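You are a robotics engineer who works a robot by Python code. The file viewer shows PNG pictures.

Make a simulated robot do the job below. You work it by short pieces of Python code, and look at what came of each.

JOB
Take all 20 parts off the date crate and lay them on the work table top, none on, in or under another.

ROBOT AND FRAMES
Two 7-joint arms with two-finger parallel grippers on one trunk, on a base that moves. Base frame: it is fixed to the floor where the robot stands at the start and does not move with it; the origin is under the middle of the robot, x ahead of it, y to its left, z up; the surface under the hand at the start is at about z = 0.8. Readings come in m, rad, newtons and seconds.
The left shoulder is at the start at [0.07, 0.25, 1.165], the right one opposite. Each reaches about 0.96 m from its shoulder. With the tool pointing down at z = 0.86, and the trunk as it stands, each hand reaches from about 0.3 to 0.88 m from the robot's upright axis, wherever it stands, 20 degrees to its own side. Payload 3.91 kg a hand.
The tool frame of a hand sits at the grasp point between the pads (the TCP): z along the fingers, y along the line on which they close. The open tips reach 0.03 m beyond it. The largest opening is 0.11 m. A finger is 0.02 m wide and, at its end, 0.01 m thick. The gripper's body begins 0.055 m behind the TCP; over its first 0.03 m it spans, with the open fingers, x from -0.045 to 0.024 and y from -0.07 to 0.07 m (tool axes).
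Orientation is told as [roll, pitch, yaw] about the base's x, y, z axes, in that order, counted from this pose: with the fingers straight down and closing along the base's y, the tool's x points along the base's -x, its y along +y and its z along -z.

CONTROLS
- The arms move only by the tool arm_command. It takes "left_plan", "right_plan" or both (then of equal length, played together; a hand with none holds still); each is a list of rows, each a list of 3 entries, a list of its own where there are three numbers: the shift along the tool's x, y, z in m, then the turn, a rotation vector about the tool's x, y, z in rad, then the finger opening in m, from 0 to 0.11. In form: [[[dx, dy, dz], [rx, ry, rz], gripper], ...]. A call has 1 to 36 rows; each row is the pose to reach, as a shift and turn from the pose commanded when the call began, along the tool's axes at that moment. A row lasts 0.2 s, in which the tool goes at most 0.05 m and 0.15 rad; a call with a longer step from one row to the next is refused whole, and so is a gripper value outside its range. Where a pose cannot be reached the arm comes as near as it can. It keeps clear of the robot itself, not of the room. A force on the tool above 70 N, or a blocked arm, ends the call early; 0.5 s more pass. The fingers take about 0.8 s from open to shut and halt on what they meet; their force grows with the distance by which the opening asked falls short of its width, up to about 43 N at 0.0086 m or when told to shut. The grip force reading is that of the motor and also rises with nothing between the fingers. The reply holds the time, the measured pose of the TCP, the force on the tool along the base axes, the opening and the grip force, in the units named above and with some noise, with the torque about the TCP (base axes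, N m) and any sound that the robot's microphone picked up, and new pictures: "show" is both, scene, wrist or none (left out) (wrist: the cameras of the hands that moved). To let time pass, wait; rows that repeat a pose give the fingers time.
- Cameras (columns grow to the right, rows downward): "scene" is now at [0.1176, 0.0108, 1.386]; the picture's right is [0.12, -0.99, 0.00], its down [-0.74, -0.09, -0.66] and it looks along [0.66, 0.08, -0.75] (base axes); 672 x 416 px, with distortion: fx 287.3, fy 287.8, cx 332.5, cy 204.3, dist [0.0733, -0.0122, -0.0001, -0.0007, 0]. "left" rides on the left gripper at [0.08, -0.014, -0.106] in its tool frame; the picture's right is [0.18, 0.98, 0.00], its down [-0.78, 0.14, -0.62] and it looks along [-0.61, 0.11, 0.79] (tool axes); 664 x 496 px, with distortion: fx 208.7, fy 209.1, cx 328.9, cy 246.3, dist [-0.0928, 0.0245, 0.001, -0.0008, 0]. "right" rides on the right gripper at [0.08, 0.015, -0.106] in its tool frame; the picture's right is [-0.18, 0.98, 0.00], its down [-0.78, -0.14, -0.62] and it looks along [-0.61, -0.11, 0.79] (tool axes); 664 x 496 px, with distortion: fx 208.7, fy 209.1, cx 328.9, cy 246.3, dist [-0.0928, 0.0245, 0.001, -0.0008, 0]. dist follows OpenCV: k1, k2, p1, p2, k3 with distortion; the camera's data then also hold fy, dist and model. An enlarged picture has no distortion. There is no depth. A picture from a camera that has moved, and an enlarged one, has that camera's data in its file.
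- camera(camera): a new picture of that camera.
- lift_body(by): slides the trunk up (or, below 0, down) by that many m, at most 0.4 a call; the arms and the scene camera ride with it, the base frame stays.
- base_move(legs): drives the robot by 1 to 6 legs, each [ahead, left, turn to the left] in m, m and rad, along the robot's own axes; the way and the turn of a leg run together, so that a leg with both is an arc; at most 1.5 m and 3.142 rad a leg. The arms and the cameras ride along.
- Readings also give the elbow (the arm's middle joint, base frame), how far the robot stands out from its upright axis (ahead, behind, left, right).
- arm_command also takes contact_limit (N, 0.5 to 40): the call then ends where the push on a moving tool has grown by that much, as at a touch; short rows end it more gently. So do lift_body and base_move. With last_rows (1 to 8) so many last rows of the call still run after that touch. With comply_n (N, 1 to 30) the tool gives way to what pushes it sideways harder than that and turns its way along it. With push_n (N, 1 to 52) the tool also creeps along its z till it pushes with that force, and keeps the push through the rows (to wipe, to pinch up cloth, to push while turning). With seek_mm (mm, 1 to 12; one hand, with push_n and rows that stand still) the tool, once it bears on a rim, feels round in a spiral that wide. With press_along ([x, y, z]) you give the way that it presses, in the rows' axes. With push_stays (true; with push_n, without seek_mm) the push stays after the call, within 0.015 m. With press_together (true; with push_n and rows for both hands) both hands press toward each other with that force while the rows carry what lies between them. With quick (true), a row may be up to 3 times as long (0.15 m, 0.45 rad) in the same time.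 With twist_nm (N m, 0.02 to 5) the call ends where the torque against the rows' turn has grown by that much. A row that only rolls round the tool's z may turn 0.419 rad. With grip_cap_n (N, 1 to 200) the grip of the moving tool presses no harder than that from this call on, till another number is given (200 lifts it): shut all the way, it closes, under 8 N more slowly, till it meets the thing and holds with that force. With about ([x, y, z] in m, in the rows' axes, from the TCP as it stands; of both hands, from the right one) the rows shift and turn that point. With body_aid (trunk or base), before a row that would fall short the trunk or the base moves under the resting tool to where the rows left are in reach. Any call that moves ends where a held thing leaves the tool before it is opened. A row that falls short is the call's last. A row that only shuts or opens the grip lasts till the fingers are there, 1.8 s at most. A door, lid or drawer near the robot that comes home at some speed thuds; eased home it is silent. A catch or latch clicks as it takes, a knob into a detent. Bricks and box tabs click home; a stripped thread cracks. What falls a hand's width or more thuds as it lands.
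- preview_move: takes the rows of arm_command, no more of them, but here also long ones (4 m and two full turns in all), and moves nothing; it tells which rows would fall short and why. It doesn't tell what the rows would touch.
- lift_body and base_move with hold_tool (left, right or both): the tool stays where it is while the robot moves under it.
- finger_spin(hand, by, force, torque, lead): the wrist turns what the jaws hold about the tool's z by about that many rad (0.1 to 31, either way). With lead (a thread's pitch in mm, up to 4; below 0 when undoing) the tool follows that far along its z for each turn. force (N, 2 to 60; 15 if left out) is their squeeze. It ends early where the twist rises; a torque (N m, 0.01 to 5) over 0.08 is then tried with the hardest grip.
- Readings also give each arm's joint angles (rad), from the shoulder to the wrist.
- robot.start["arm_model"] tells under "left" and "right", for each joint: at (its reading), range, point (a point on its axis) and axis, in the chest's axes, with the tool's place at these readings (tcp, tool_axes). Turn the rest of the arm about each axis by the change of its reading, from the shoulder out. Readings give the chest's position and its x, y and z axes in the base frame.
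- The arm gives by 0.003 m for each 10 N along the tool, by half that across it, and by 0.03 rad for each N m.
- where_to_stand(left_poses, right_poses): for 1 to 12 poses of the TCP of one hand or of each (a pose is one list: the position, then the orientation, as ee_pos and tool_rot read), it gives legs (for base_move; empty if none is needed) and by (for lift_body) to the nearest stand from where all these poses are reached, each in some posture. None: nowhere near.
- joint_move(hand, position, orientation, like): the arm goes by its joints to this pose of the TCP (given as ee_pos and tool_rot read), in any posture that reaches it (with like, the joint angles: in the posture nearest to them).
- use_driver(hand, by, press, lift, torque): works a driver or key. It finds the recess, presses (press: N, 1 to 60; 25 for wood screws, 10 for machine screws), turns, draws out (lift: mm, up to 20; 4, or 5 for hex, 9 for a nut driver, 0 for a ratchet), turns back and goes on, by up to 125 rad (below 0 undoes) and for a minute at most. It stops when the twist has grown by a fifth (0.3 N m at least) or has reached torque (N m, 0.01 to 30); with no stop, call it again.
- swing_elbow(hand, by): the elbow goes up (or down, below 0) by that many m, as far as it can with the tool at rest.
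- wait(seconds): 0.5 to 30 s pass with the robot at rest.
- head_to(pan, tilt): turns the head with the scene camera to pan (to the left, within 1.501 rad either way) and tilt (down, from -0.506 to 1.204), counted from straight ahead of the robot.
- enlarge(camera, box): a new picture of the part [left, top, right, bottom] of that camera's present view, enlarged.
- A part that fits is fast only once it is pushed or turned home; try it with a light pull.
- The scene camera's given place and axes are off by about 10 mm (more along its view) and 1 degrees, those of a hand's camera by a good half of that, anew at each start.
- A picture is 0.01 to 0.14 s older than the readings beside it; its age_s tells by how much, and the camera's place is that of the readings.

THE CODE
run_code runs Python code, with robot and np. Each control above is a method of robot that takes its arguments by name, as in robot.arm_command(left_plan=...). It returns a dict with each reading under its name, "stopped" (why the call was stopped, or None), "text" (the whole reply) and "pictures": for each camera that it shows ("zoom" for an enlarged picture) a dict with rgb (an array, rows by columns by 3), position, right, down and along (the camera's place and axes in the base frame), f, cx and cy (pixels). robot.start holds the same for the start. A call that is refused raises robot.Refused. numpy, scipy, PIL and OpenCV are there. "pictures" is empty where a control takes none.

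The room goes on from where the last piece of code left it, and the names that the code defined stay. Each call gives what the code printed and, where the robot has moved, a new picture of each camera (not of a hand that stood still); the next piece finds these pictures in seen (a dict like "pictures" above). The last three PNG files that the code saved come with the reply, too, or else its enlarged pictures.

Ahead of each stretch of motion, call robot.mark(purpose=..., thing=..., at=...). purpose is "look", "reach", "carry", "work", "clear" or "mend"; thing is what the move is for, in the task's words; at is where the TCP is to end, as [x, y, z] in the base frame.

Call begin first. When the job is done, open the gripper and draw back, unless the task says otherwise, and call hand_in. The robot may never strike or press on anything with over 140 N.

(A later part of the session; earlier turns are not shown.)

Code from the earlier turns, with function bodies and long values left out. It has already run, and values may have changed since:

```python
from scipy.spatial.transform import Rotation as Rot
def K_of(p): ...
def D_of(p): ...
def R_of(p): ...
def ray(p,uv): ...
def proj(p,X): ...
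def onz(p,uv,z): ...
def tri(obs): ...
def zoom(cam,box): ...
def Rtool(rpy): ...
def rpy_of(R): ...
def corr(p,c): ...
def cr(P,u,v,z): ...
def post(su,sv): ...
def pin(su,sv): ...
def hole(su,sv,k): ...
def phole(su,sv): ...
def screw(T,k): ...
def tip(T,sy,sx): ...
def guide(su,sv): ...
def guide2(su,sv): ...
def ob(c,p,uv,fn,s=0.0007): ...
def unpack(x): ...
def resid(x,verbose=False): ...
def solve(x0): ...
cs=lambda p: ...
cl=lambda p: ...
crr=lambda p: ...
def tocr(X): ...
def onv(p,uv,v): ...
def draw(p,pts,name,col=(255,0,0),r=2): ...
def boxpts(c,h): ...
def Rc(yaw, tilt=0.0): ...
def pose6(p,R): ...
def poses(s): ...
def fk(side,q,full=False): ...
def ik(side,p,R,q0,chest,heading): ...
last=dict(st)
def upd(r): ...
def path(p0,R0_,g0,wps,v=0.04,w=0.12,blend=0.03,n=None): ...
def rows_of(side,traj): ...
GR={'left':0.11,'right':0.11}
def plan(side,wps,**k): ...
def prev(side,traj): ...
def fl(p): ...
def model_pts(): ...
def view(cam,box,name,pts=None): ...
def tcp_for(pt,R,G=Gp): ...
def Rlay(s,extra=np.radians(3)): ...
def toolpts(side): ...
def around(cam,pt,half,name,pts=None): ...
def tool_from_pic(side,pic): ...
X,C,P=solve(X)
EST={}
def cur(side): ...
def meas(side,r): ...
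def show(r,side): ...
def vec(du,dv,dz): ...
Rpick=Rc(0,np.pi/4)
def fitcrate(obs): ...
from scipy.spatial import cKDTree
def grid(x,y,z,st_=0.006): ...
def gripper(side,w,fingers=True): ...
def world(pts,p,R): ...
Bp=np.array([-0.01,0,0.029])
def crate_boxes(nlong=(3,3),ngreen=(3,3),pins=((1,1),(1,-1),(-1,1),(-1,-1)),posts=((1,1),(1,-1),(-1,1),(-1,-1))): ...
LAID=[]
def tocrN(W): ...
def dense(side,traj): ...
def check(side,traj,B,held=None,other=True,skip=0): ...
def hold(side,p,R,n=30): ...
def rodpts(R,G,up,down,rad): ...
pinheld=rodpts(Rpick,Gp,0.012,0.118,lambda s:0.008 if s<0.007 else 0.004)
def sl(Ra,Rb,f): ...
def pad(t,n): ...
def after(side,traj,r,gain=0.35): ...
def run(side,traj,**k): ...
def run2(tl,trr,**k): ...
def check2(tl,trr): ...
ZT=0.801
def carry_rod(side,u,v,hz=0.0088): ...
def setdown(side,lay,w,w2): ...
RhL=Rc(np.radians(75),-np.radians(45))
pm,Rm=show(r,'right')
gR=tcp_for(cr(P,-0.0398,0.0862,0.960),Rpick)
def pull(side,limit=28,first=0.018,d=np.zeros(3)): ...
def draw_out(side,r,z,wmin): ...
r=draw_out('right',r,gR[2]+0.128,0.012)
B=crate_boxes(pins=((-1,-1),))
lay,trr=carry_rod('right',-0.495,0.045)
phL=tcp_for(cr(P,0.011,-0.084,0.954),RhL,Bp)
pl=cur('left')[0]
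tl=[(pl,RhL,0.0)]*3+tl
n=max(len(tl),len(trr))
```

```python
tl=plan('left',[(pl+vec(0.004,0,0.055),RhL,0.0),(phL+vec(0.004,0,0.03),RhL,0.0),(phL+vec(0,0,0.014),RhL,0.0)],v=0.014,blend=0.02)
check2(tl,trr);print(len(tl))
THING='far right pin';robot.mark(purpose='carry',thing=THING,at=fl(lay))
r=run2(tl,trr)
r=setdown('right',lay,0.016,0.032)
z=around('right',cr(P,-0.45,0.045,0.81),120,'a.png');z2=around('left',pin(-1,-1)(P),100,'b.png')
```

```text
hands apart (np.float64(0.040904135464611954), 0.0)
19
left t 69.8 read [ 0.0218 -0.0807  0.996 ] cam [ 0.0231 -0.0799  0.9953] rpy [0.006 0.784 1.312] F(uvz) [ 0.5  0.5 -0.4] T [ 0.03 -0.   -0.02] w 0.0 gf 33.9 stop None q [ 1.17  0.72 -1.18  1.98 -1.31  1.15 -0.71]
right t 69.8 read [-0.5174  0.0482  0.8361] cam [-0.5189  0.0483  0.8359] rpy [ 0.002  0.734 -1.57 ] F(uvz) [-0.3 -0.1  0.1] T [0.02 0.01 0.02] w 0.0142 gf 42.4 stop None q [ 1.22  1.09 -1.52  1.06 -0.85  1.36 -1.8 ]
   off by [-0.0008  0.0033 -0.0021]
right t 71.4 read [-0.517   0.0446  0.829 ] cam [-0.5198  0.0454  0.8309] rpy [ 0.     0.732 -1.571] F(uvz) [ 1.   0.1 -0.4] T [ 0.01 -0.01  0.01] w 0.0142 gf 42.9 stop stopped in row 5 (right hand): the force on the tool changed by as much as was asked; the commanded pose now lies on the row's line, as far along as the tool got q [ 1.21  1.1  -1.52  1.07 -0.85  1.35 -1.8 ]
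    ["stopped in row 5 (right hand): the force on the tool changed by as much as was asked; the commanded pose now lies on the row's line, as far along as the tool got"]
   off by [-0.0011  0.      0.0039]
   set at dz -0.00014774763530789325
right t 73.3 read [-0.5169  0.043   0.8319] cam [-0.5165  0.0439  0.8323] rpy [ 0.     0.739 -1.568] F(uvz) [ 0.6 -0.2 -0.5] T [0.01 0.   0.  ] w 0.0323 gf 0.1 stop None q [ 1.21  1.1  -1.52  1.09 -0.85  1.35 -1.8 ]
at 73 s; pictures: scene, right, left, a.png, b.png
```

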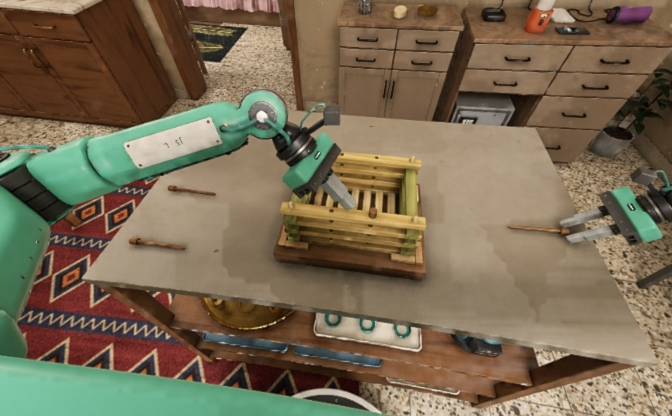

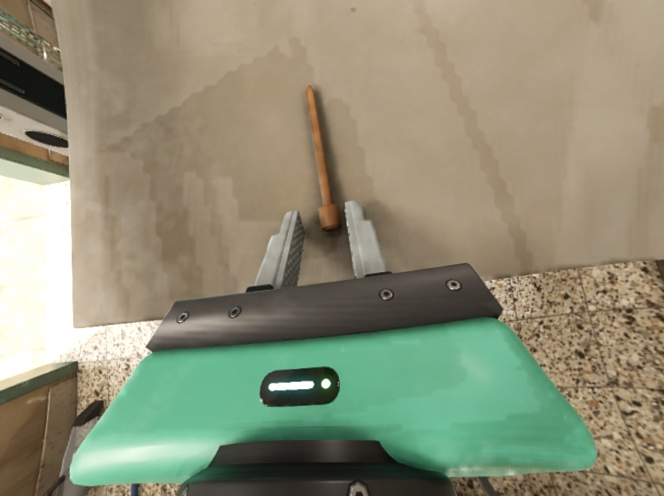

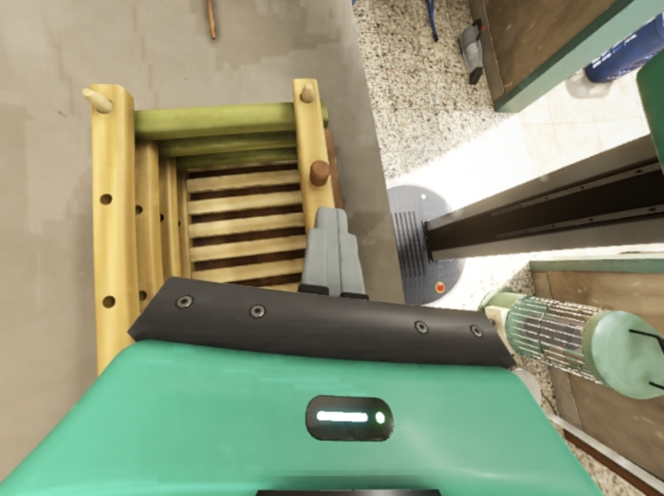

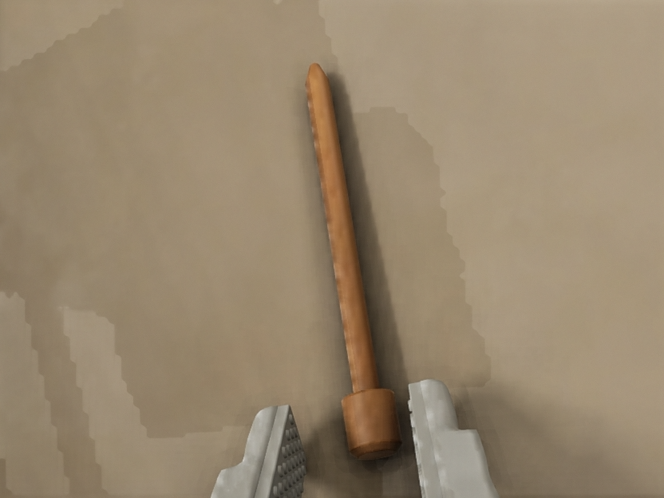

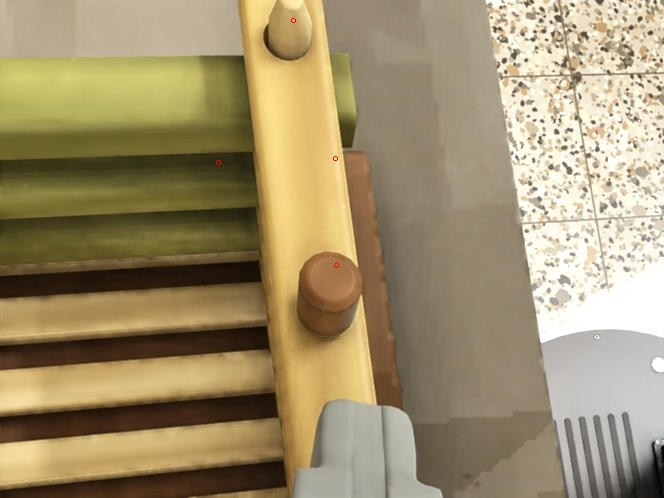

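```python
LAID.append(('pinC',(-.51,-.375),(.036,.060),(.8,.818)))
gR=tcp_for(cr(P,-0.0392,-0.0840,0.9603),Rpick);preR=gR+vec(-0.002,-0.010,0.03)
p0,Rl=cur('right')
trr=plan('right',[(p0+vec(0,0,0.05),Rl,0.032),(cr(P,-0.30,-0.05,1.03),sl(Rl,Rpick,0.55),0.03),(preR+vec(-0.05,-0.01,0.03),Rpick,0.026),(preR,Rpick,0.026)])
check('right',trr,B,skip=1)
robot.mark(purpose='reach',thing='near right pin',at=fl(gR))
r=run('right',trr)
robot.mark(purpose='work',thing='hold the date crate down',at=fl(phL))
pm,Rm=show(r,'left');EST['left']=(pm,EST['left'][1])
r=hold('left',phL+vec(0,0,0.002),RhL);pm,Rm=show(r,'right');EST['right']=(pm,sl(EST['right'][1],Rm,0.5))
robot.mark(purpose='reach',thing='near right pin',at=fl(gR))
r=run('right',plan('right',[(gR+vec(0,-0.002,0.012),Rpick,0.026),(gR,Rpick,0.026)],v=0.012,blend=0.005),contact_limit=6,show='wrist')
z=around('right',pin(-1,-1)(P),80,'a.png');z2=around('left',pin(-1,-1)(P),80,'b.png')
```

```text
rows 22 {'hand-pin-1-1': (0.016, 21.5), 'hand-pinC': (0.017, 1.0), 'hand-other': (0.017, 21.5)}
right t 78.2 read [-0.0386 -0.1144  1.0149] cam [-0.039  -0.1159  1.0141] rpy [-0.001 -0.783 -0.   ] F(uvz) [0.2 0.8 0. ] T [-0.03 -0.02  0.  ] w 0.0266 gf 0.0 stop None q [ 1.7   0.32 -1.74  2.35 -2.27  1.76 -1.14]
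   off by [ 0.0024 -0.0021  0.0009]
left t 78.2 read [ 0.0214 -0.0804  0.9969] cam [ 0.0238 -0.079   0.9967] rpy [0.007 0.783 1.313] F(uvz) [-0.5 -0.5 -1.1] T [-0.    0.02 -0.04] w 0.0 gf 33.1 stop None q [ 1.17  0.72 -1.19  1.98 -1.31  1.15 -0.7 ]
left t 79.2 read [ 0.0237 -0.0822  0.9784] cam [ 0.0248 -0.0811  0.9802] rpy [-0.011  0.803  1.304] F(uvz) [ 0.2 -1.2 31.5] T [ 0.1  -0.44 -0.01] w 0.0 gf 33.7 stop None q [ 1.13  0.72 -1.19  1.98 -1.33  1.12 -0.75]
   off by [ 0.0003 -0.0011 -0.0043]
right t 79.2 read [-0.0396 -0.1163  1.0152] cam [-0.0386 -0.1171  1.0157] rpy [ 0.    -0.783 -0.001] F(uvz) [ 0.3 -0.3 -0.6] T [-0.02 -0.   -0.02] w 0.0266 gf 0.1 stop None q [ 1.7   0.32 -1.74  2.34 -2.28  1.75 -1.14]
right t 81.6 read [-0.0389 -0.1012  0.9824] cam [-0.0384 -0.1013  0.9813] rpy [-0.    -0.782 -0.002] F(uvz) [0.2 0.  0.3] T [-0.01 -0.03 -0.01] w 0.0266 gf 0.0 stop None q [ 1.65  0.33 -1.81  2.3  -2.37  1.7  -1.15]
at 82 s; pictures: scene, right, left, a.png, b.png
```

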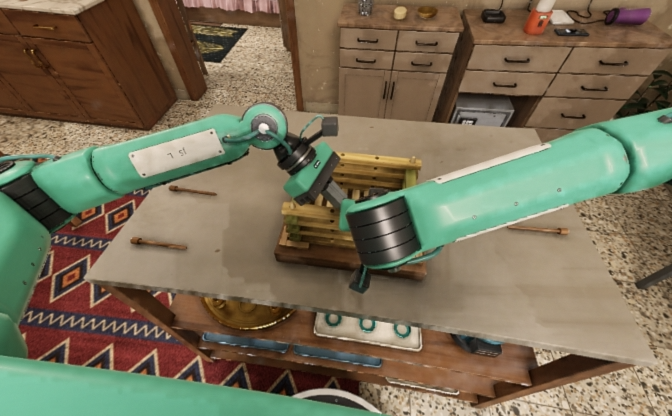

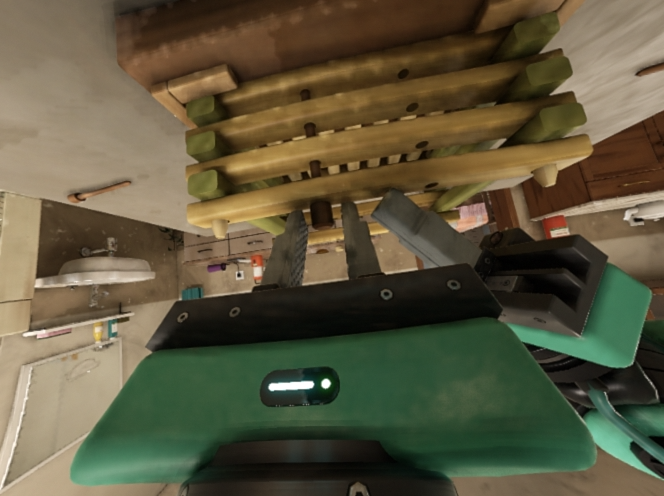

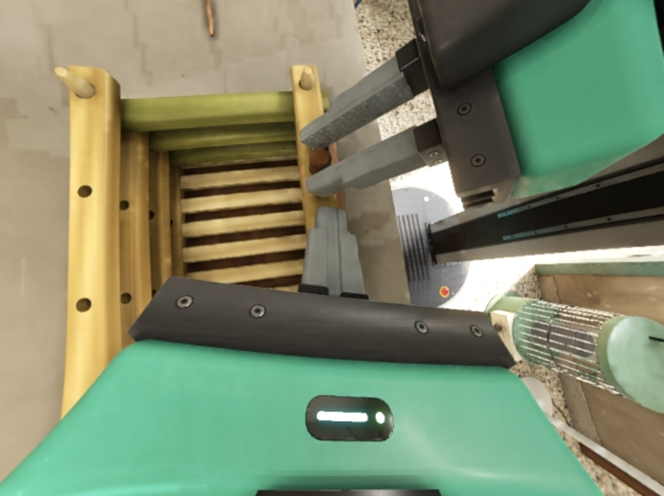

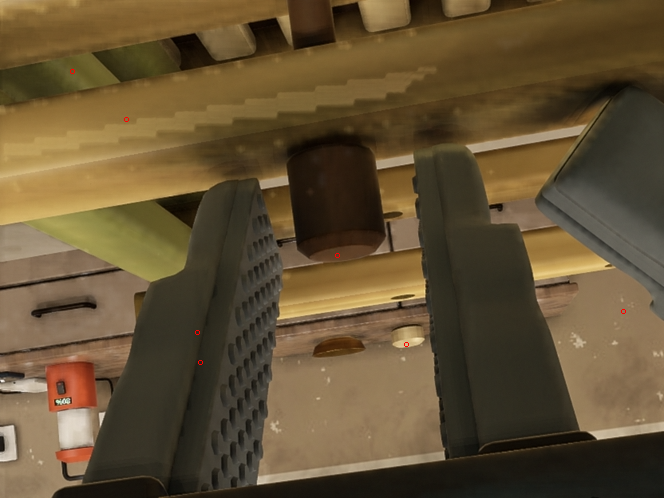

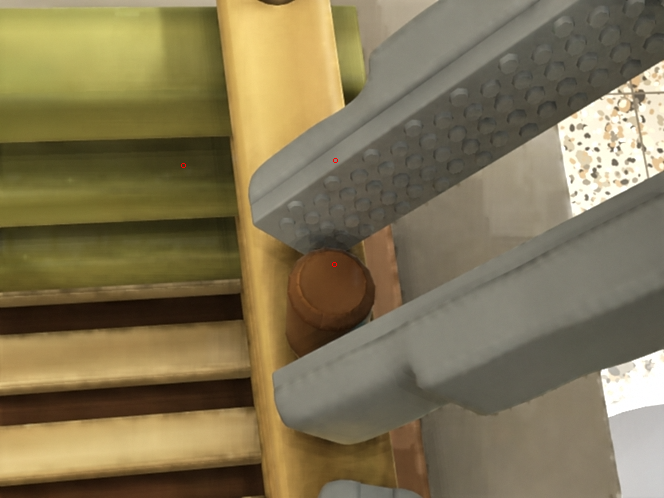

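```python
robot.mark(purpose='work',thing='pull the near right pin',at=fl(gR+[0,0,0.128]))
r=pull('right',d=vec(-0.0005,0,0.0005));show(r,'left')
r=draw_out('right',r,gR[2]+0.129,0.012)
z=around('right',cr(P,-0.04,-0.085,1.03),130,'a.png',world(pinheld[::3],*cur('right')))
EST['left']=(EST['left'][0]-[0,0,0.0185],EST['left'][1])
B=crate_boxes(pins=())
lay,trr=carry_rod('right',-0.495,-0.125)
RL90=Rc(np.pi/2);RR90=Rc(-np.pi/2);R00=Rc(0)
ZF=0.857  # top of the floor rails
def zlong(k): return ZF+0.032*k-0.016+0.0032+0.029
def zgreen(k): return ZF+0.032*k-0.032+0.0032+0.029
gL=cr(P,0.0005,-0.084,zlong(3));pl=cur('left')[0]
tl=plan('left',[(pl+vec(0.004,0,0.055),RhL,0.0),(gL+vec(0.01,0,0.055),sl(RhL,RL90,0.5),0.03),(gL+[0,0,0.035],RL90,0.044)],v=0.014,w=0.08,blend=0.02)
check('right',trr,B,held=pinheld,other=False);check('left',tl,B,other=False,skip=4);check2(tl,trr)
n=max(len(tl),len(trr));print(robot.preview_move(left_plan=rows_of('left',pad(tl,n)),right_plan=rows_of('right',pad(trr,n)))['text'])
```

```text
right t 82.7 read [-0.0409 -0.1006  0.9824] cam [-0.0378 -0.1003  0.9828] rpy [ 0.004 -0.782 -0.004] F(uvz) [ 0.9  0.2 -2.6] T [ 0.1   0.07 -0.02] w 0.0143 gf 43.0 stop None q [ 1.65  0.33 -1.81  2.3  -2.37  1.7  -1.15]
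right t 83.9 read [-0.04   -0.1     1.0023] cam [-0.0403 -0.1022  1.0024] rpy [-0.002 -0.793  0.003] F(uvz) [-0.   2.8 -1.4] T [-0.14  0.04  0.04] w 0.0143 gf 43.0 stop None q [ 1.68  0.34 -1.77  2.32 -2.33  1.72 -1.16]
    ['heard: pop']
left t 83.9 read [ 0.0237 -0.0803  0.98  ] cam [ 0.0243 -0.0797  0.9793] rpy [-0.008  0.803  1.304] F(uvz) [-0.3 -0.3 30. ] T [ 0.07 -0.43  0.01] w 0.0 gf 33.5 stop None q [ 1.13  0.73 -1.19  1.98 -1.32  1.12 -0.75]
    ['heard: pop']
right t 86.3 read [-0.0395 -0.1021  1.1137] cam [-0.0385 -0.1017  1.1121] rpy [-0.006 -0.788  0.004] F(uvz) [ 0.1 -0.1 -0.1] T [ 0.02  0.   -0.02] w 0.0143 gf 42.6 stop None q [ 1.86  0.36 -1.57  2.29 -2.04  1.76 -1.27]
rows 21 {'held-table': (0.008, 20.5), 'hand-table': (0.009, 20.5), 'held-long-1': (0.024, 0.0)}
rows 16 {'hand-long-1': (0.023, 15.5)}
hands apart (np.float64(0.04131653533431553), 0.0)
every row is in reach
at 86 s; pictures: scene, right, a.png
```

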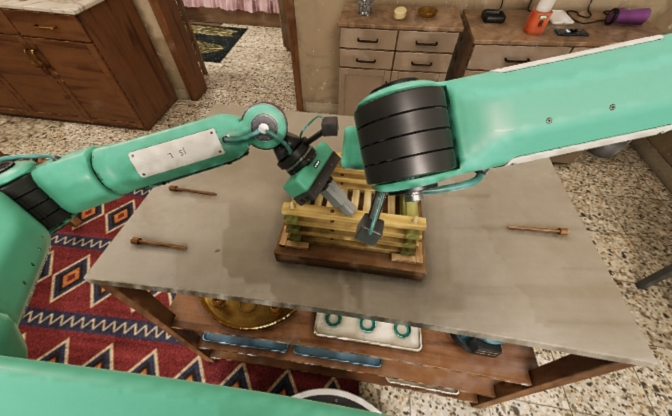

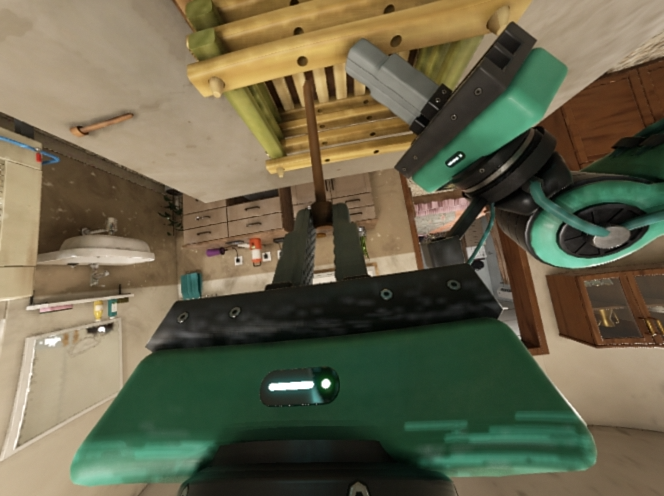

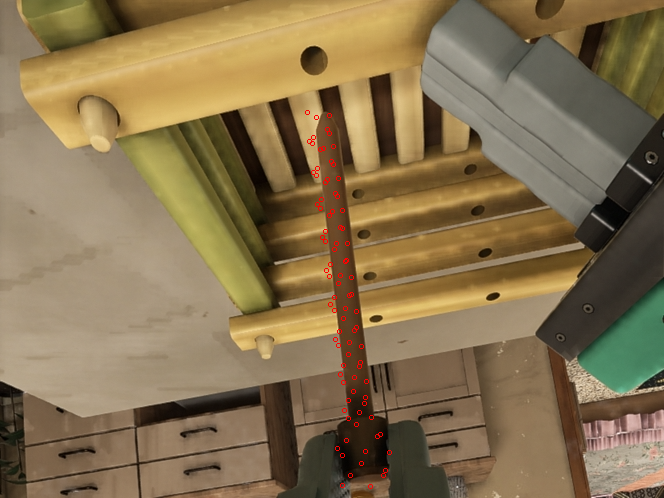

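```python
THING='near right pin';robot.mark(purpose='carry',thing=THING,at=fl(lay))
r=run2(tl,trr)
r=setdown('right',lay,0.016,0.032)
def railpts(u0,u1,v0,v1,z): return np.array([cr(P,u,v,z) for u in np.linspace(u0,u1,15 if u1-u0>0.1 else 2) for v in np.linspace(v0,v1,15 if v1-v0>0.1 else 2)])
z=around('right',cr(P,-0.45,-0.125,0.81),120,'a.png');z2=around('left',cr(P,-0.05,-0.085,0.95),150,'b.png',railpts(-.14,.14,-.096,-.072,0.947))
```

```text
left t 91.6 read [ 0.0001 -0.0845  1.0054] cam [ 0.0007 -0.0845  1.0059] rpy [0.    0.002 1.574] F(uvz) [-0.1  0.5 -0.1] T [-0.04  0.01 -0.03] w 0.0436 gf 0.0 stop None q [ 1.55  0.41 -1.48  1.94 -1.56  1.63 -0.04]
right t 91.6 read [-0.5182 -0.1232  0.8374] cam [-0.5181 -0.1222  0.8371] rpy [ 0.002  0.732 -1.575] F(uvz) [ 0.1 -1.1  0. ] T [ 0.04 -0.02  0.01] w 0.0143 gf 42.8 stop None q [ 1.12  1.52 -1.58  1.63 -0.84  1.15 -1.79]
right t 93.2 read [-0.5182 -0.1251  0.8304] cam [-0.5193 -0.1245  0.8304] rpy [-0.     0.733 -1.576] F(uvz) [ 1.2  0.3 -0.6] T [0.01 0.01 0.02] w 0.0143 gf 42.7 stop stopped in row 5 (right hand): the force on the tool changed by as much as was asked; the commanded pose now lies on the row's line, as far along as the tool got q [ 1.11  1.51 -1.58  1.62 -0.83  1.14 -1.8 ]
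    ["stopped in row 5 (right hand): the force on the tool changed by as much as was asked; the commanded pose now lies on the row's line, as far along as the tool got"]
   off by [-0.0014  0.0002  0.0043]
   set at dz 0.000304049763219183
right t 94.7 read [-0.5189 -0.125   0.8322] cam [-0.5193 -0.1224  0.8322] rpy [ 0.003  0.736 -1.571] F(uvz) [ 0.9 -0.1  0.1] T [-0.02  0.04  0.  ] w 0.0323 gf 0.0 stop None q [ 1.11  1.51 -1.58  1.62 -0.83  1.15 -1.81]
at 95 s; pictures: scene, right, left, a.png, b.png
```

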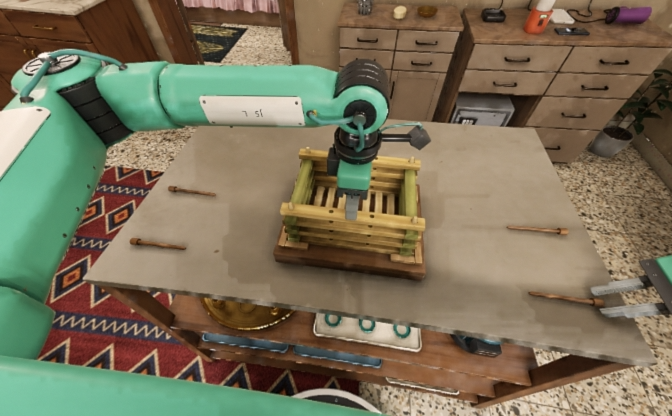

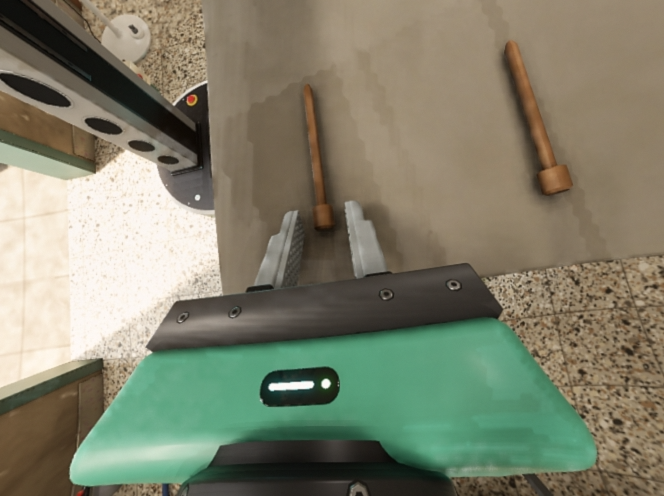

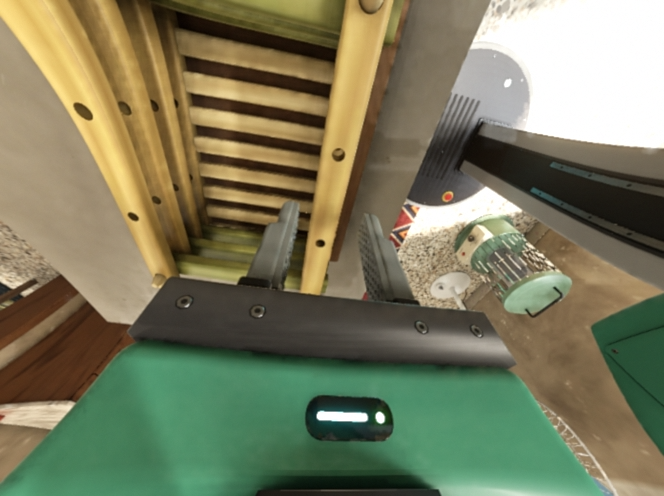

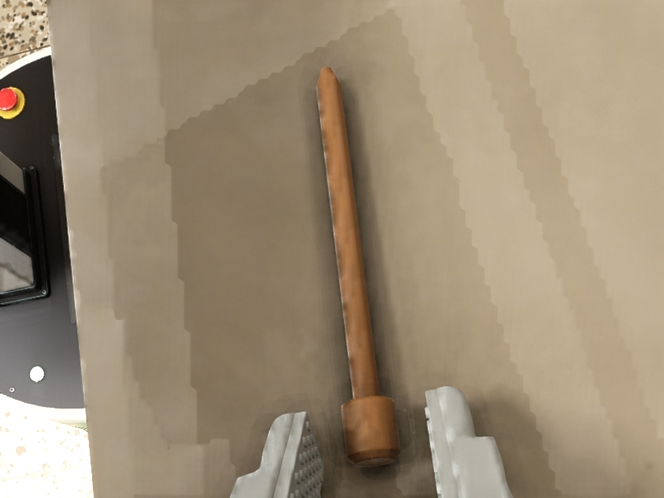

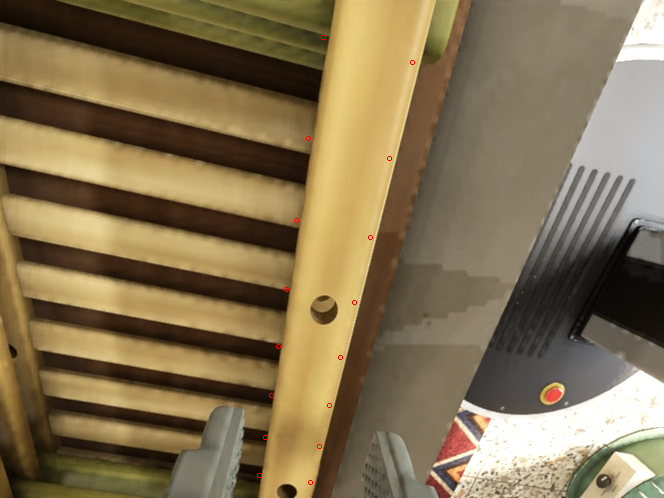

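```python
LAID.append(('pinD',(-.51,-.375),(-.136,-.112),(.8,.818)))
print(tocr(onz(cl(z2),(324,310),0.953)),tocr(onz(cl(z2),(287,492),0.953)))
gL=cr(P,0.0005,-0.085,zlong(3))
THING='near top rail';robot.mark(purpose='reach',thing=THING,at=fl(gL))
r=run('left',plan('left',[(gL,RL90,0.044)],v=0.015))
p0,R=cur('left')
r=run('left',[(p0,R,0.017)])
robot.mark(purpose='carry',thing=THING,at=fl(cr(P,0.34,0.205,ZT+0.032)))
r=run('left',[(p0+[0,0,0.002],R,0.017),(p0+[0,0,0.005],R,0.017)],contact_limit=3,show='both')
z=view('scene',[265,175,445,290],'a.png',railpts(-.14,.14,-.096,-.072,0.947));z2=view('left',[250,0,450,150],'b.png')
```

```text
[-0.0372 -0.0855  0.953 ] [ 0.0429 -0.0854  0.953 ]
left t 95.7 read [ 0.0004 -0.0863  0.9696] cam [ 0.0003 -0.0857  0.9713] rpy [0.001 0.    1.573] F(uvz) [-0.  -0.7  0. ] T [-0.01 -0.02 -0.01] w 0.0436 gf 0.0 stop None q [ 1.5   0.41 -1.52  1.95 -1.62  1.59 -0.03]
left t 96.8 read [ 0.0005 -0.0864  0.9698] cam [ 0.0018 -0.0856  0.969 ] rpy [ 0.001 -0.002  1.574] F(uvz) [0.2 0.5 0.2] T [-0.01 -0.03  0.02] w 0.0231 gf 25.7 stop None q [ 1.5   0.41 -1.52  1.95 -1.62  1.6  -0.03]
left t 97.6 read [-0.0014 -0.0863  0.9747] cam [-0.0017 -0.085   0.9751] rpy [ 0.002 -0.     1.572] F(uvz) [-0.7 -0.4 -1. ] T [-0.02  0.01  0.02] w 0.0231 gf 26.4 stop None q [ 1.51  0.41 -1.52  1.94 -1.61  1.6  -0.04]
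at 98 s; pictures: scene, left, a.png, b.png
```

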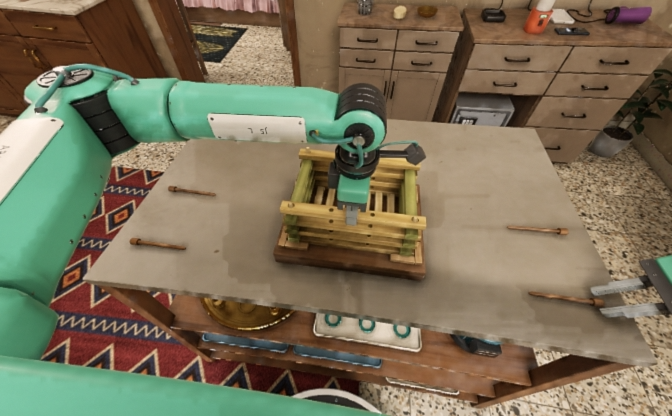

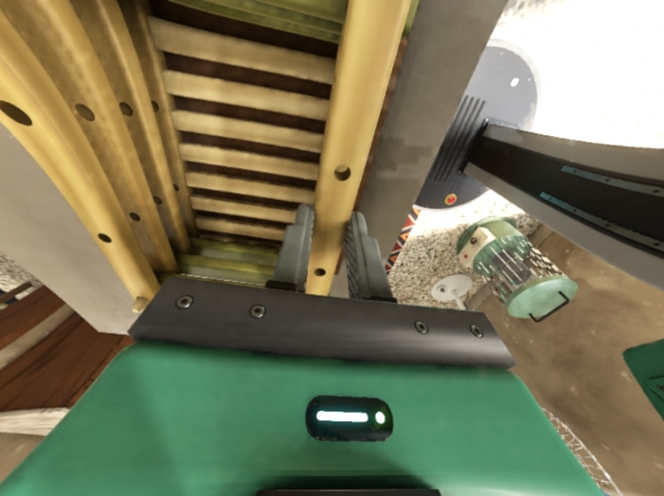

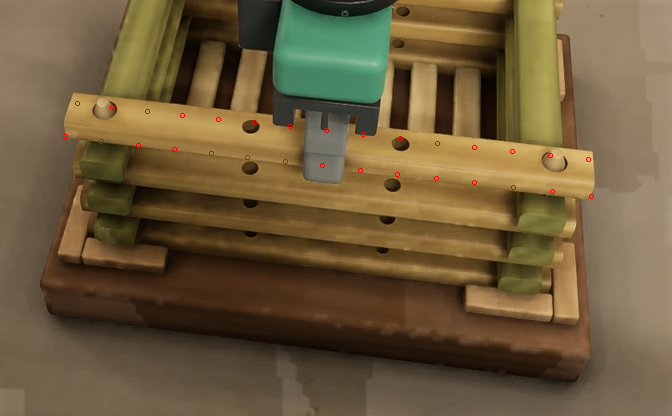

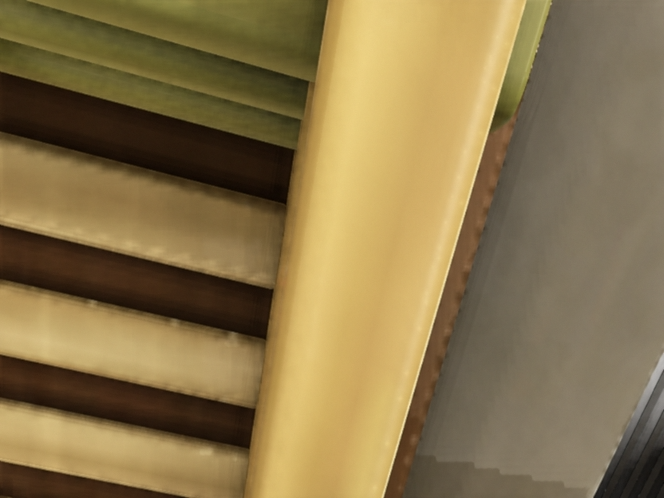

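```python
def railheld(L): return grid((-L/2,L/2),(-.012,.012),(.0162,.0322),.008)
longheld=railheld(0.28);greenheld=railheld(0.21)
WG=0.017
p0,R=cur('left')
r=run('left',plan('left',[(np.array([p0[0],p0[1],1.005]),R,WG)],v=0.012),contact_limit=4)
ZP=ZT+0.0322
def carry_rail(side,u,v,R,frac=0.75):
    p0,_=cur(side);lay=cr(P,u,v,ZP);a=tocr(p0);ztop=max(a[2]+0.015,1.028)
    return lay,plan(side,[(cr(P,a[0],a[1],ztop),R,WG),(cr(P,a[0]+frac*(u-a[0]),a[1]+frac*(v-a[1]),ztop-0.005),R,WG),(lay+[0,0,0.07],R,WG),(lay+[0,0,0.008],R,WG)],blend=0.025)
B=crate_boxes(nlong=(2,3),pins=())
lay,tl=carry_rail('left',0.34,0.205,RL90,0.8)
gR=cr(P,0.0005,0.0858,zlong(3));p0,Rl=cur('right')
trr=plan('right',[(p0+vec(0,0,0.05),Rl,0.032),(cr(P,-0.30,-0.02,1.03),sl(Rl,RR90,0.55),0.04),(gR+vec(-0.04,0,0.065),RR90,0.044),(gR+[0,0,0.035],RR90,0.044)])
check('left',tl,B,held=longheld,other=False);check('right',trr,B,other=False,skip=1)
def check2(tl,trr,hl=None,hr=None):
    n=max(len(tl),len(trr));best=(9,0)
    for k,(a,b) in enumerate(zip(dense('left',pad(tl,n)),dense('right',pad(trr,n)))):
        A=gripper('left',a[2]);Bq=gripper('right',b[2])
        if hl is not None: A=np.vstack([A,hl])
        if hr is not None: Bq=np.vstack([Bq,hr])
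        d=cKDTree(world(A,a[0],a[1])).query(world(Bq,b[0],b[1]))[0].min();best=min(best,(round(float(d),3),k/2))
    print('hands apart',best)
    print(robot.preview_move(left_plan=rows_of('left',pad(tl,n)),right_plan=rows_of('right',pad(trr,n)))['text'])
    return best[0]
check2(tl,trr,hl=longheld)
```

```text
left t 99.2 read [ 0.0007 -0.0859  1.004 ] cam [-0.0002 -0.0842  1.0065] rpy [ 0.002 -0.002  1.572] F(uvz) [ 0.1  0.5 -0.2] T [-0.04  0.01  0.03] w 0.0231 gf 25.5 stop None q [ 1.55  0.41 -1.48  1.94 -1.56  1.64 -0.03]
rows 17 {'held-table': (0.009, 16.5), 'hand-table': (0.011, 16.5), 'held-post-1-1': (0.014, 0.0), 'held-post1-1': (0.014, 0.0), 'held-post11': (0.026, 8.5)}
rows 19 {'hand-pinD': (0.018, 1.0), 'hand-long1': (0.023, 18.5)}
hands apart (0.175, 18.5)
every row is in reach
at 99 s; pictures: scene, left
```

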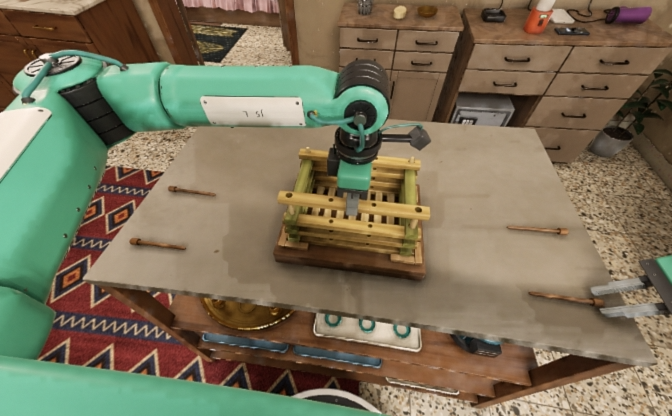

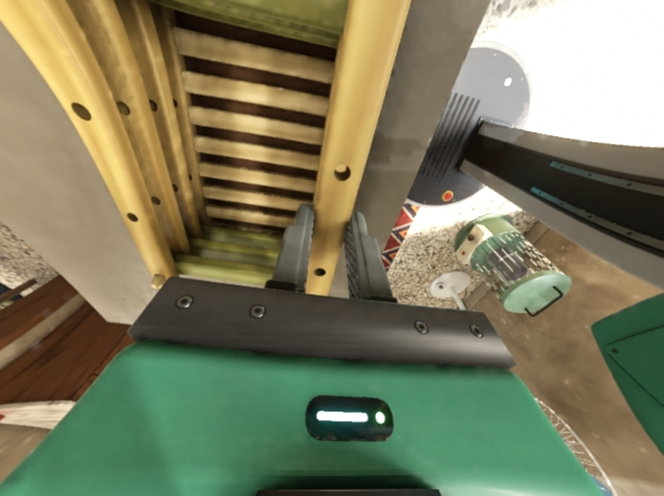

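```python
def setrail(side,lay):
    p0,R=cur(side)
    r=run(side,[(lay+[0,0,dz],R,GR[side]) for dz in(0.003,0.001,-0.001,-0.003,-0.005)],contact_limit=2.5)
    p0,R=cur(side);print('   set at dz',p0[2]-lay[2])
    if not r['stopped']: print('NO TOUCH');return r
    robot.mark(purpose='clear',thing=THING,at=fl(p0+[0,0,0.05]))
    return run(side,[(p0,R,0.030),(p0+[0,0,0.001],R,0.038)],show='wrist')
r=run2(tl,trr)
r=setrail('left',lay)
def longmarks(sv,k,dv=0): return railpts(-.14,.14,sv*.085+dv-.012,sv*.085+dv+.012,ZF+0.032*k-0.006)
z=around('right',cr(P,0.05,0.085,0.95),150,'a.png',longmarks(1,3,0.0008))
```

```text
left t 103.4 read [0.3409 0.2055 0.8396] cam [0.3411 0.2077 0.8406] rpy [-0.002 -0.003  1.573] F(uvz) [ 0.1  0.2 -0.5] T [ 0.   -0.01  0.02] w 0.0231 gf 26.3 stop None q [ 1.34  0.55 -1.5   0.84 -1.67  1.39 -1.28]
right t 103.4 read [0.0034 0.0832 1.0053] cam [0.0036 0.0838 1.0057] rpy [-0.002 -0.    -1.571] F(uvz) [-0.1  0.9  0. ] T [-0.   -0.03 -0.01] w 0.0432 gf 0.0 stop None q [ 1.6   0.18 -1.55  1.31 -1.56  1.61 -0.44]
   off by [ 0.003  -0.0023  0.0013]
left t 104.9 read [0.3397 0.2053 0.8331] cam [0.3401 0.2057 0.8346] rpy [-0.002 -0.002  1.573] F(uvz) [-0.5  0.9 -0.1] T [-0.    0.01  0.  ] w 0.0231 gf 26.0 stop stopped in row 5 (left hand): the force on the tool changed by as much as was asked; the commanded pose now lies on the row's line, as far along as the tool got q [ 1.33  0.55 -1.5   0.84 -1.67  1.38 -1.28]
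    ["stopped in row 5 (left hand): the force on the tool changed by as much as was asked; the commanded pose now lies on the row's line, as far along as the tool got"]
   off by [-0.0001  0.0005  0.0056]
   set at dz 0.0006349013598296871
left t 105.9 read [0.3399 0.205  0.8342] cam [0.3408 0.205  0.8353] rpy [-0.004  0.004  1.573] F(uvz) [-0.6  0.2  0.5] T [ 0.02 -0.01  0.  ] w 0.038 gf 0.1 stop None q [ 1.33  0.55 -1.5   0.84 -1.67  1.38 -1.28]
at 106 s; pictures: scene, right, left, a.png
```

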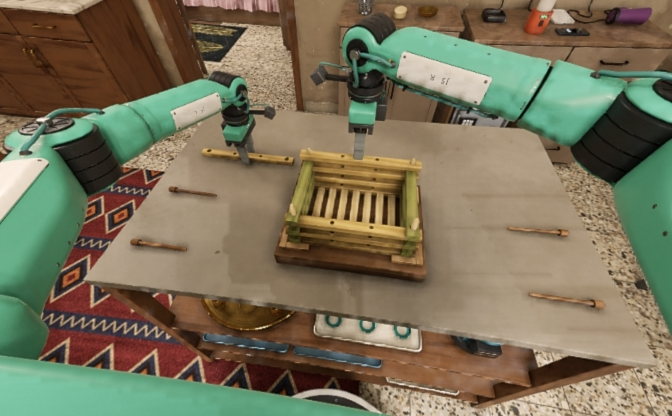

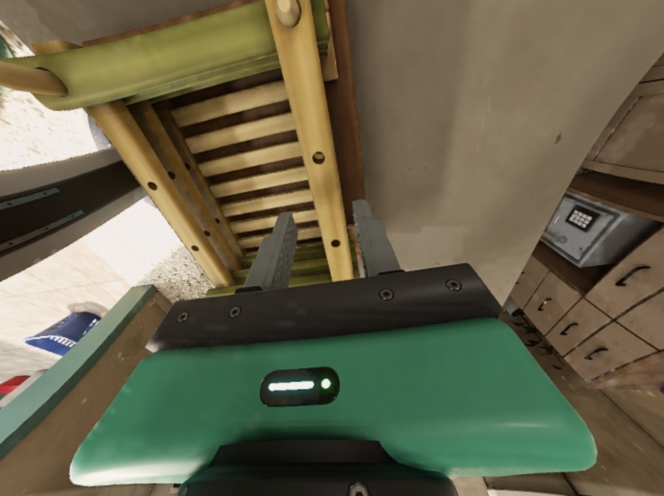

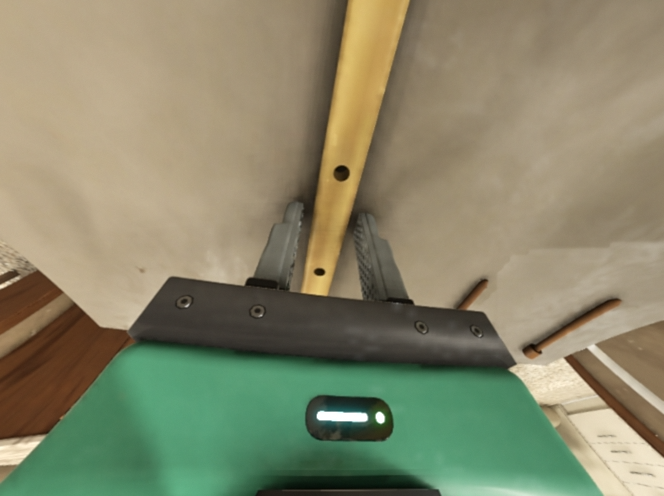

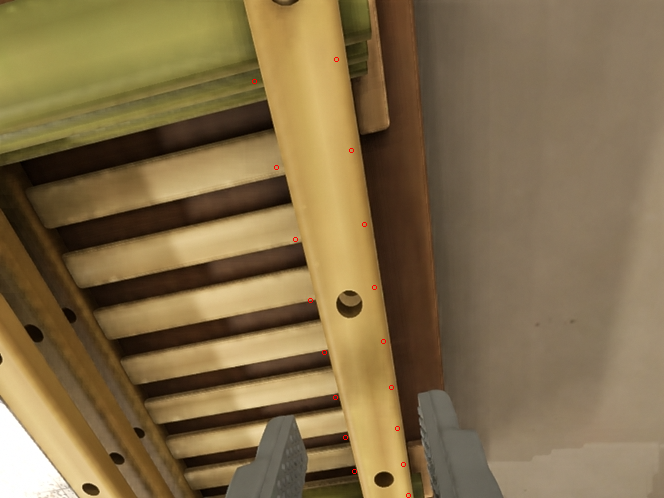

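```python
LAID.append(('longL1',(.2,.48),(.193,.217),(.8,.817)))
h1=tocr(onz(crr(z),(349,304),0.953));h2=tocr(onz(crr(z),(384,479),0.953));tp,Rp=tool_from_pic('right',z);print(h1,h2,tocr(tp),tocr(cur('right')[0]))
def resync(side):
    p,R,_,_=meas(side,last);EST[side]=((EST[side][0]+p)/2,sl(EST[side][1],R,0.5))
def take_rail(side,gp,R,thing,dest):
    global THING
    THING=thing;resync(side)
    robot.mark(purpose='reach',thing=thing,at=fl(gp))
    r=run(side,plan(side,[(gp+[0,0,0.018],R,0.044),(gp,R,0.044)],v=0.022,blend=0.005))
    p0,R=cur(side)
    r=run(side,[(p0,R,WG)])
    F=np.linalg.norm(r[side+'_ft_force'][:2])
    if F>4 or not 0.020<r[side+'_grip_width']<0.026: print('CHECK GRIP');return None
    robot.mark(purpose='carry',thing=thing,at=fl(dest))
    r=run(side,plan(side,[(np.array([p0[0],p0[1],1.005]),R,WG)],v=0.02),contact_limit=4,show='wrist')
    return r
dv=(h1[1]+h2[1])/2-tocr(tp)[1];print('dv',dv)
gR=cr(P,0.001,tocr(cur('right')[0])[1]+dv,zlong(3));print(tocr(gR))
r=take_rail('right',gR,RR90,'far top rail',cr(P,-0.34,0.205,ZP))
z=view('scene',[265,130,445,290],'a.png')
```

```text
[0.0378 0.088  0.953 ] [-0.0426  0.0876  0.953 ] [0.0021 0.0846 1.0067] [0.0035 0.0835 1.0055]
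dv 0.003198211968847675
[0.001  0.0867 0.9692]
right t 107.0 read [0.0019 0.0858 0.9695] cam [0.0009 0.0881 0.9694] rpy [-0.002  0.001 -1.57 ] F(uvz) [ 0.8 -0.4  0.4] T [0.01 0.   0.01] w 0.0432 gf 0.0 stop None q [ 1.56  0.18 -1.58  1.3  -1.59  1.57 -0.46]
right t 108.1 read [0.0022 0.0858 0.9697] cam [0.0013 0.0882 0.9696] rpy [-0.003  0.003 -1.568] F(uvz) [-0.8  0.   0.5] T [ 0.04 -0.    0.03] w 0.0232 gf 26.2 stop None q [ 1.55  0.18 -1.58  1.3  -1.59  1.57 -0.46]
right t 110.0 read [0.0005 0.0861 1.0057] cam [-0.0002  0.0879  1.0052] rpy [-0.003  0.002 -1.57 ] F(uvz) [ 0.4  0.6 -1.3] T [ 0.04 -0.   -0.04] w 0.0232 gf 25.4 stop None q [ 1.6   0.18 -1.55  1.3  -1.56  1.61 -0.46]
at 110 s; pictures: scene, right, a.png
```

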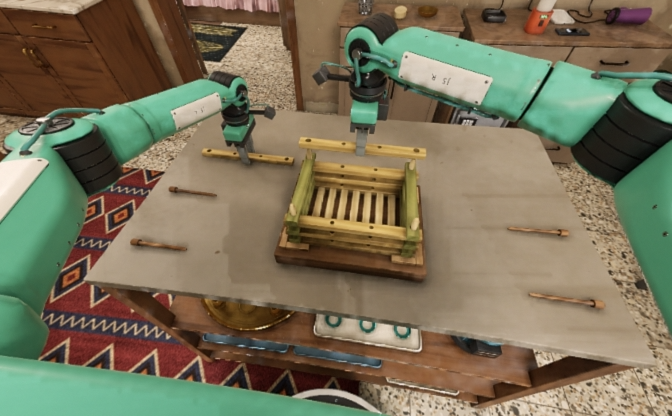

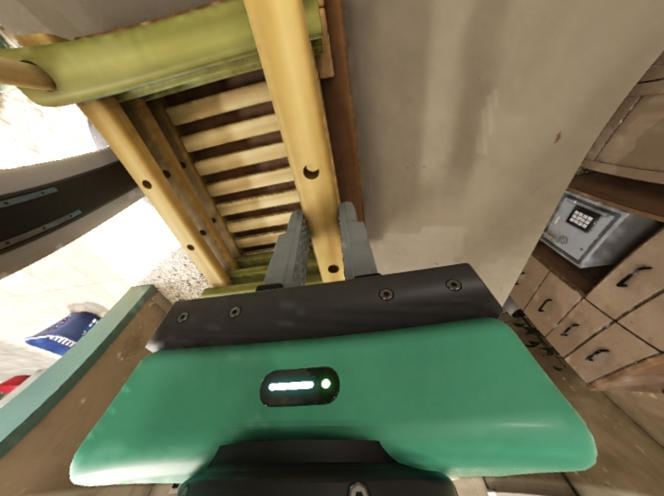

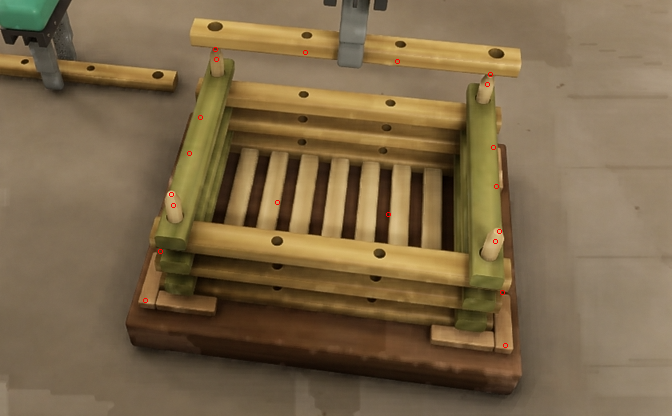

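```python
def reach_rail(side,gp,R,hz=0.035):
    p0,R0_=cur(side);a=tocr(p0);b=tocr(gp);zt=max(b[2]+hz+0.02,1.02)
    return plan(side,[(p0+vec(0,0,0.05),R0_,GR[side]),(cr(P,a[0]+0.35*(b[0]-a[0]),a[1]+0.35*(b[1]-a[1]),zt),sl(R0_,R,0.55),0.042),(cr(P,a[0]+0.92*(b[0]-a[0]),a[1]+0.92*(b[1]-a[1]),zt),R,0.044),(gp+[0,0,hz],R,0.044)],blend=0.025)
def greenmarks(su,k,du=0): return railpts(su*.12+du-.012,su*.12+du+.012,-.105,.105,ZF+0.032*k-0.016-0.006)
B=crate_boxes(nlong=(2,2),pins=())
lay,trr=carry_rail('right',-0.34,0.205,RR90,0.8)
gL=cr(P,0.1205,0.0005,zgreen(3));tl=reach_rail('left',gL,R00)
check('right',trr,B,held=longheld,other=False);check('left',tl,B,other=False,skip=1);d=check2(tl,trr,hr=longheld)
```

```text
rows 15 {'held-table': (0.009, 14.5), 'hand-table': (0.011, 14.5), 'held-post-11': (0.014, 0.0), 'held-post11': (0.014, 0.0)}
rows 17 {'hand-longL1': (0.022, 1.0), 'hand-green1': (0.023, 16.5)}
hands apart (0.135, 0.0)
every row is in reach
at 110 s; pictures: scene
```

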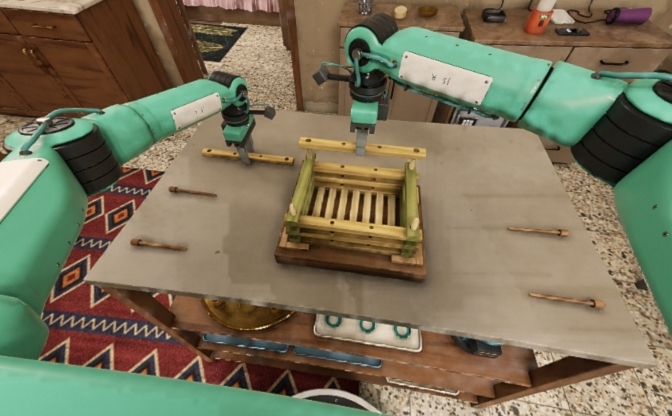

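```python
print([ (tocr(a[0])-tocr(cur('left')[0])).round(4) for a in tl[:3]], Rot.from_matrix(cur('left')[1].T@tl[0][1]).magnitude())
robot.mark(purpose='carry',thing=THING,at=fl(lay))
r=run2(tl,trr)
r=setrail('right',lay)
z=around('left',cr(P,0.12,-0.04,0.93),150,'a.png',greenmarks(1,3,0.0005))
```

```text
[array([ 0.    , -0.    ,  0.0178]), array([-0.0024, -0.0022,  0.0489]), array([-0.0115, -0.0107,  0.0703])] 4.21355309455464e-16
left t 114.2 read [ 0.1205 -0.0011  0.991 ] cam [ 0.1189 -0.0008  0.9912] rpy [0. 0. 0.] F(uvz) [-0.4  0.6 -0.5] T [ 0.02 -0.01 -0.01] w 0.0441 gf 0.2 stop None q [ 1.51  0.65 -1.48  1.83 -1.6   1.62 -1.96]
   off by [-0.0008 -0.0014  0.0029]
right t 114.2 read [-0.3408  0.2042  0.8413] cam [-0.3404  0.2061  0.8407] rpy [ 0.006 -0.002 -1.571] F(uvz) [ 0.6  0.1 -1.1] T [-0.02  0.04 -0.02] w 0.0232 gf 25.7 stop None q [ 1.38  0.52 -1.58  0.88 -1.66  1.39 -1.2 ]
right t 115.7 read [-0.3415  0.2052  0.8331] cam [-0.3406  0.2062  0.8331] rpy [ 0.006  0.002 -1.571] F(uvz) [ 0.2 -0.9  0.2] T [0.03 0.16 0.02] w 0.0232 gf 25.7 stop stopped in row 5 (right hand): the force on the tool changed by as much as was asked; the commanded pose now lies on the row's line, as far along as the tool got q [ 1.37  0.52 -1.58  0.88 -1.66  1.38 -1.21]
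    ["stopped in row 5 (right hand): the force on the tool changed by as much as was asked; the commanded pose now lies on the row's line, as far along as the tool got"]
   off by [-0.0011  0.0007  0.0049]
   set at dz -7.550211670548368e-05
right t 116.6 read [-0.3406  0.2039  0.8345] cam [-0.3405  0.2052  0.8346] rpy [ 0.005  0.    -1.571] F(uvz) [ 1.4  0.2 -0.2] T [-0.01  0.01 -0.01] w 0.0376 gf 0.1 stop None q [ 1.37  0.52 -1.58  0.88 -1.66  1.38 -1.2 ]
at 117 s; pictures: scene, right, left, a.png
```

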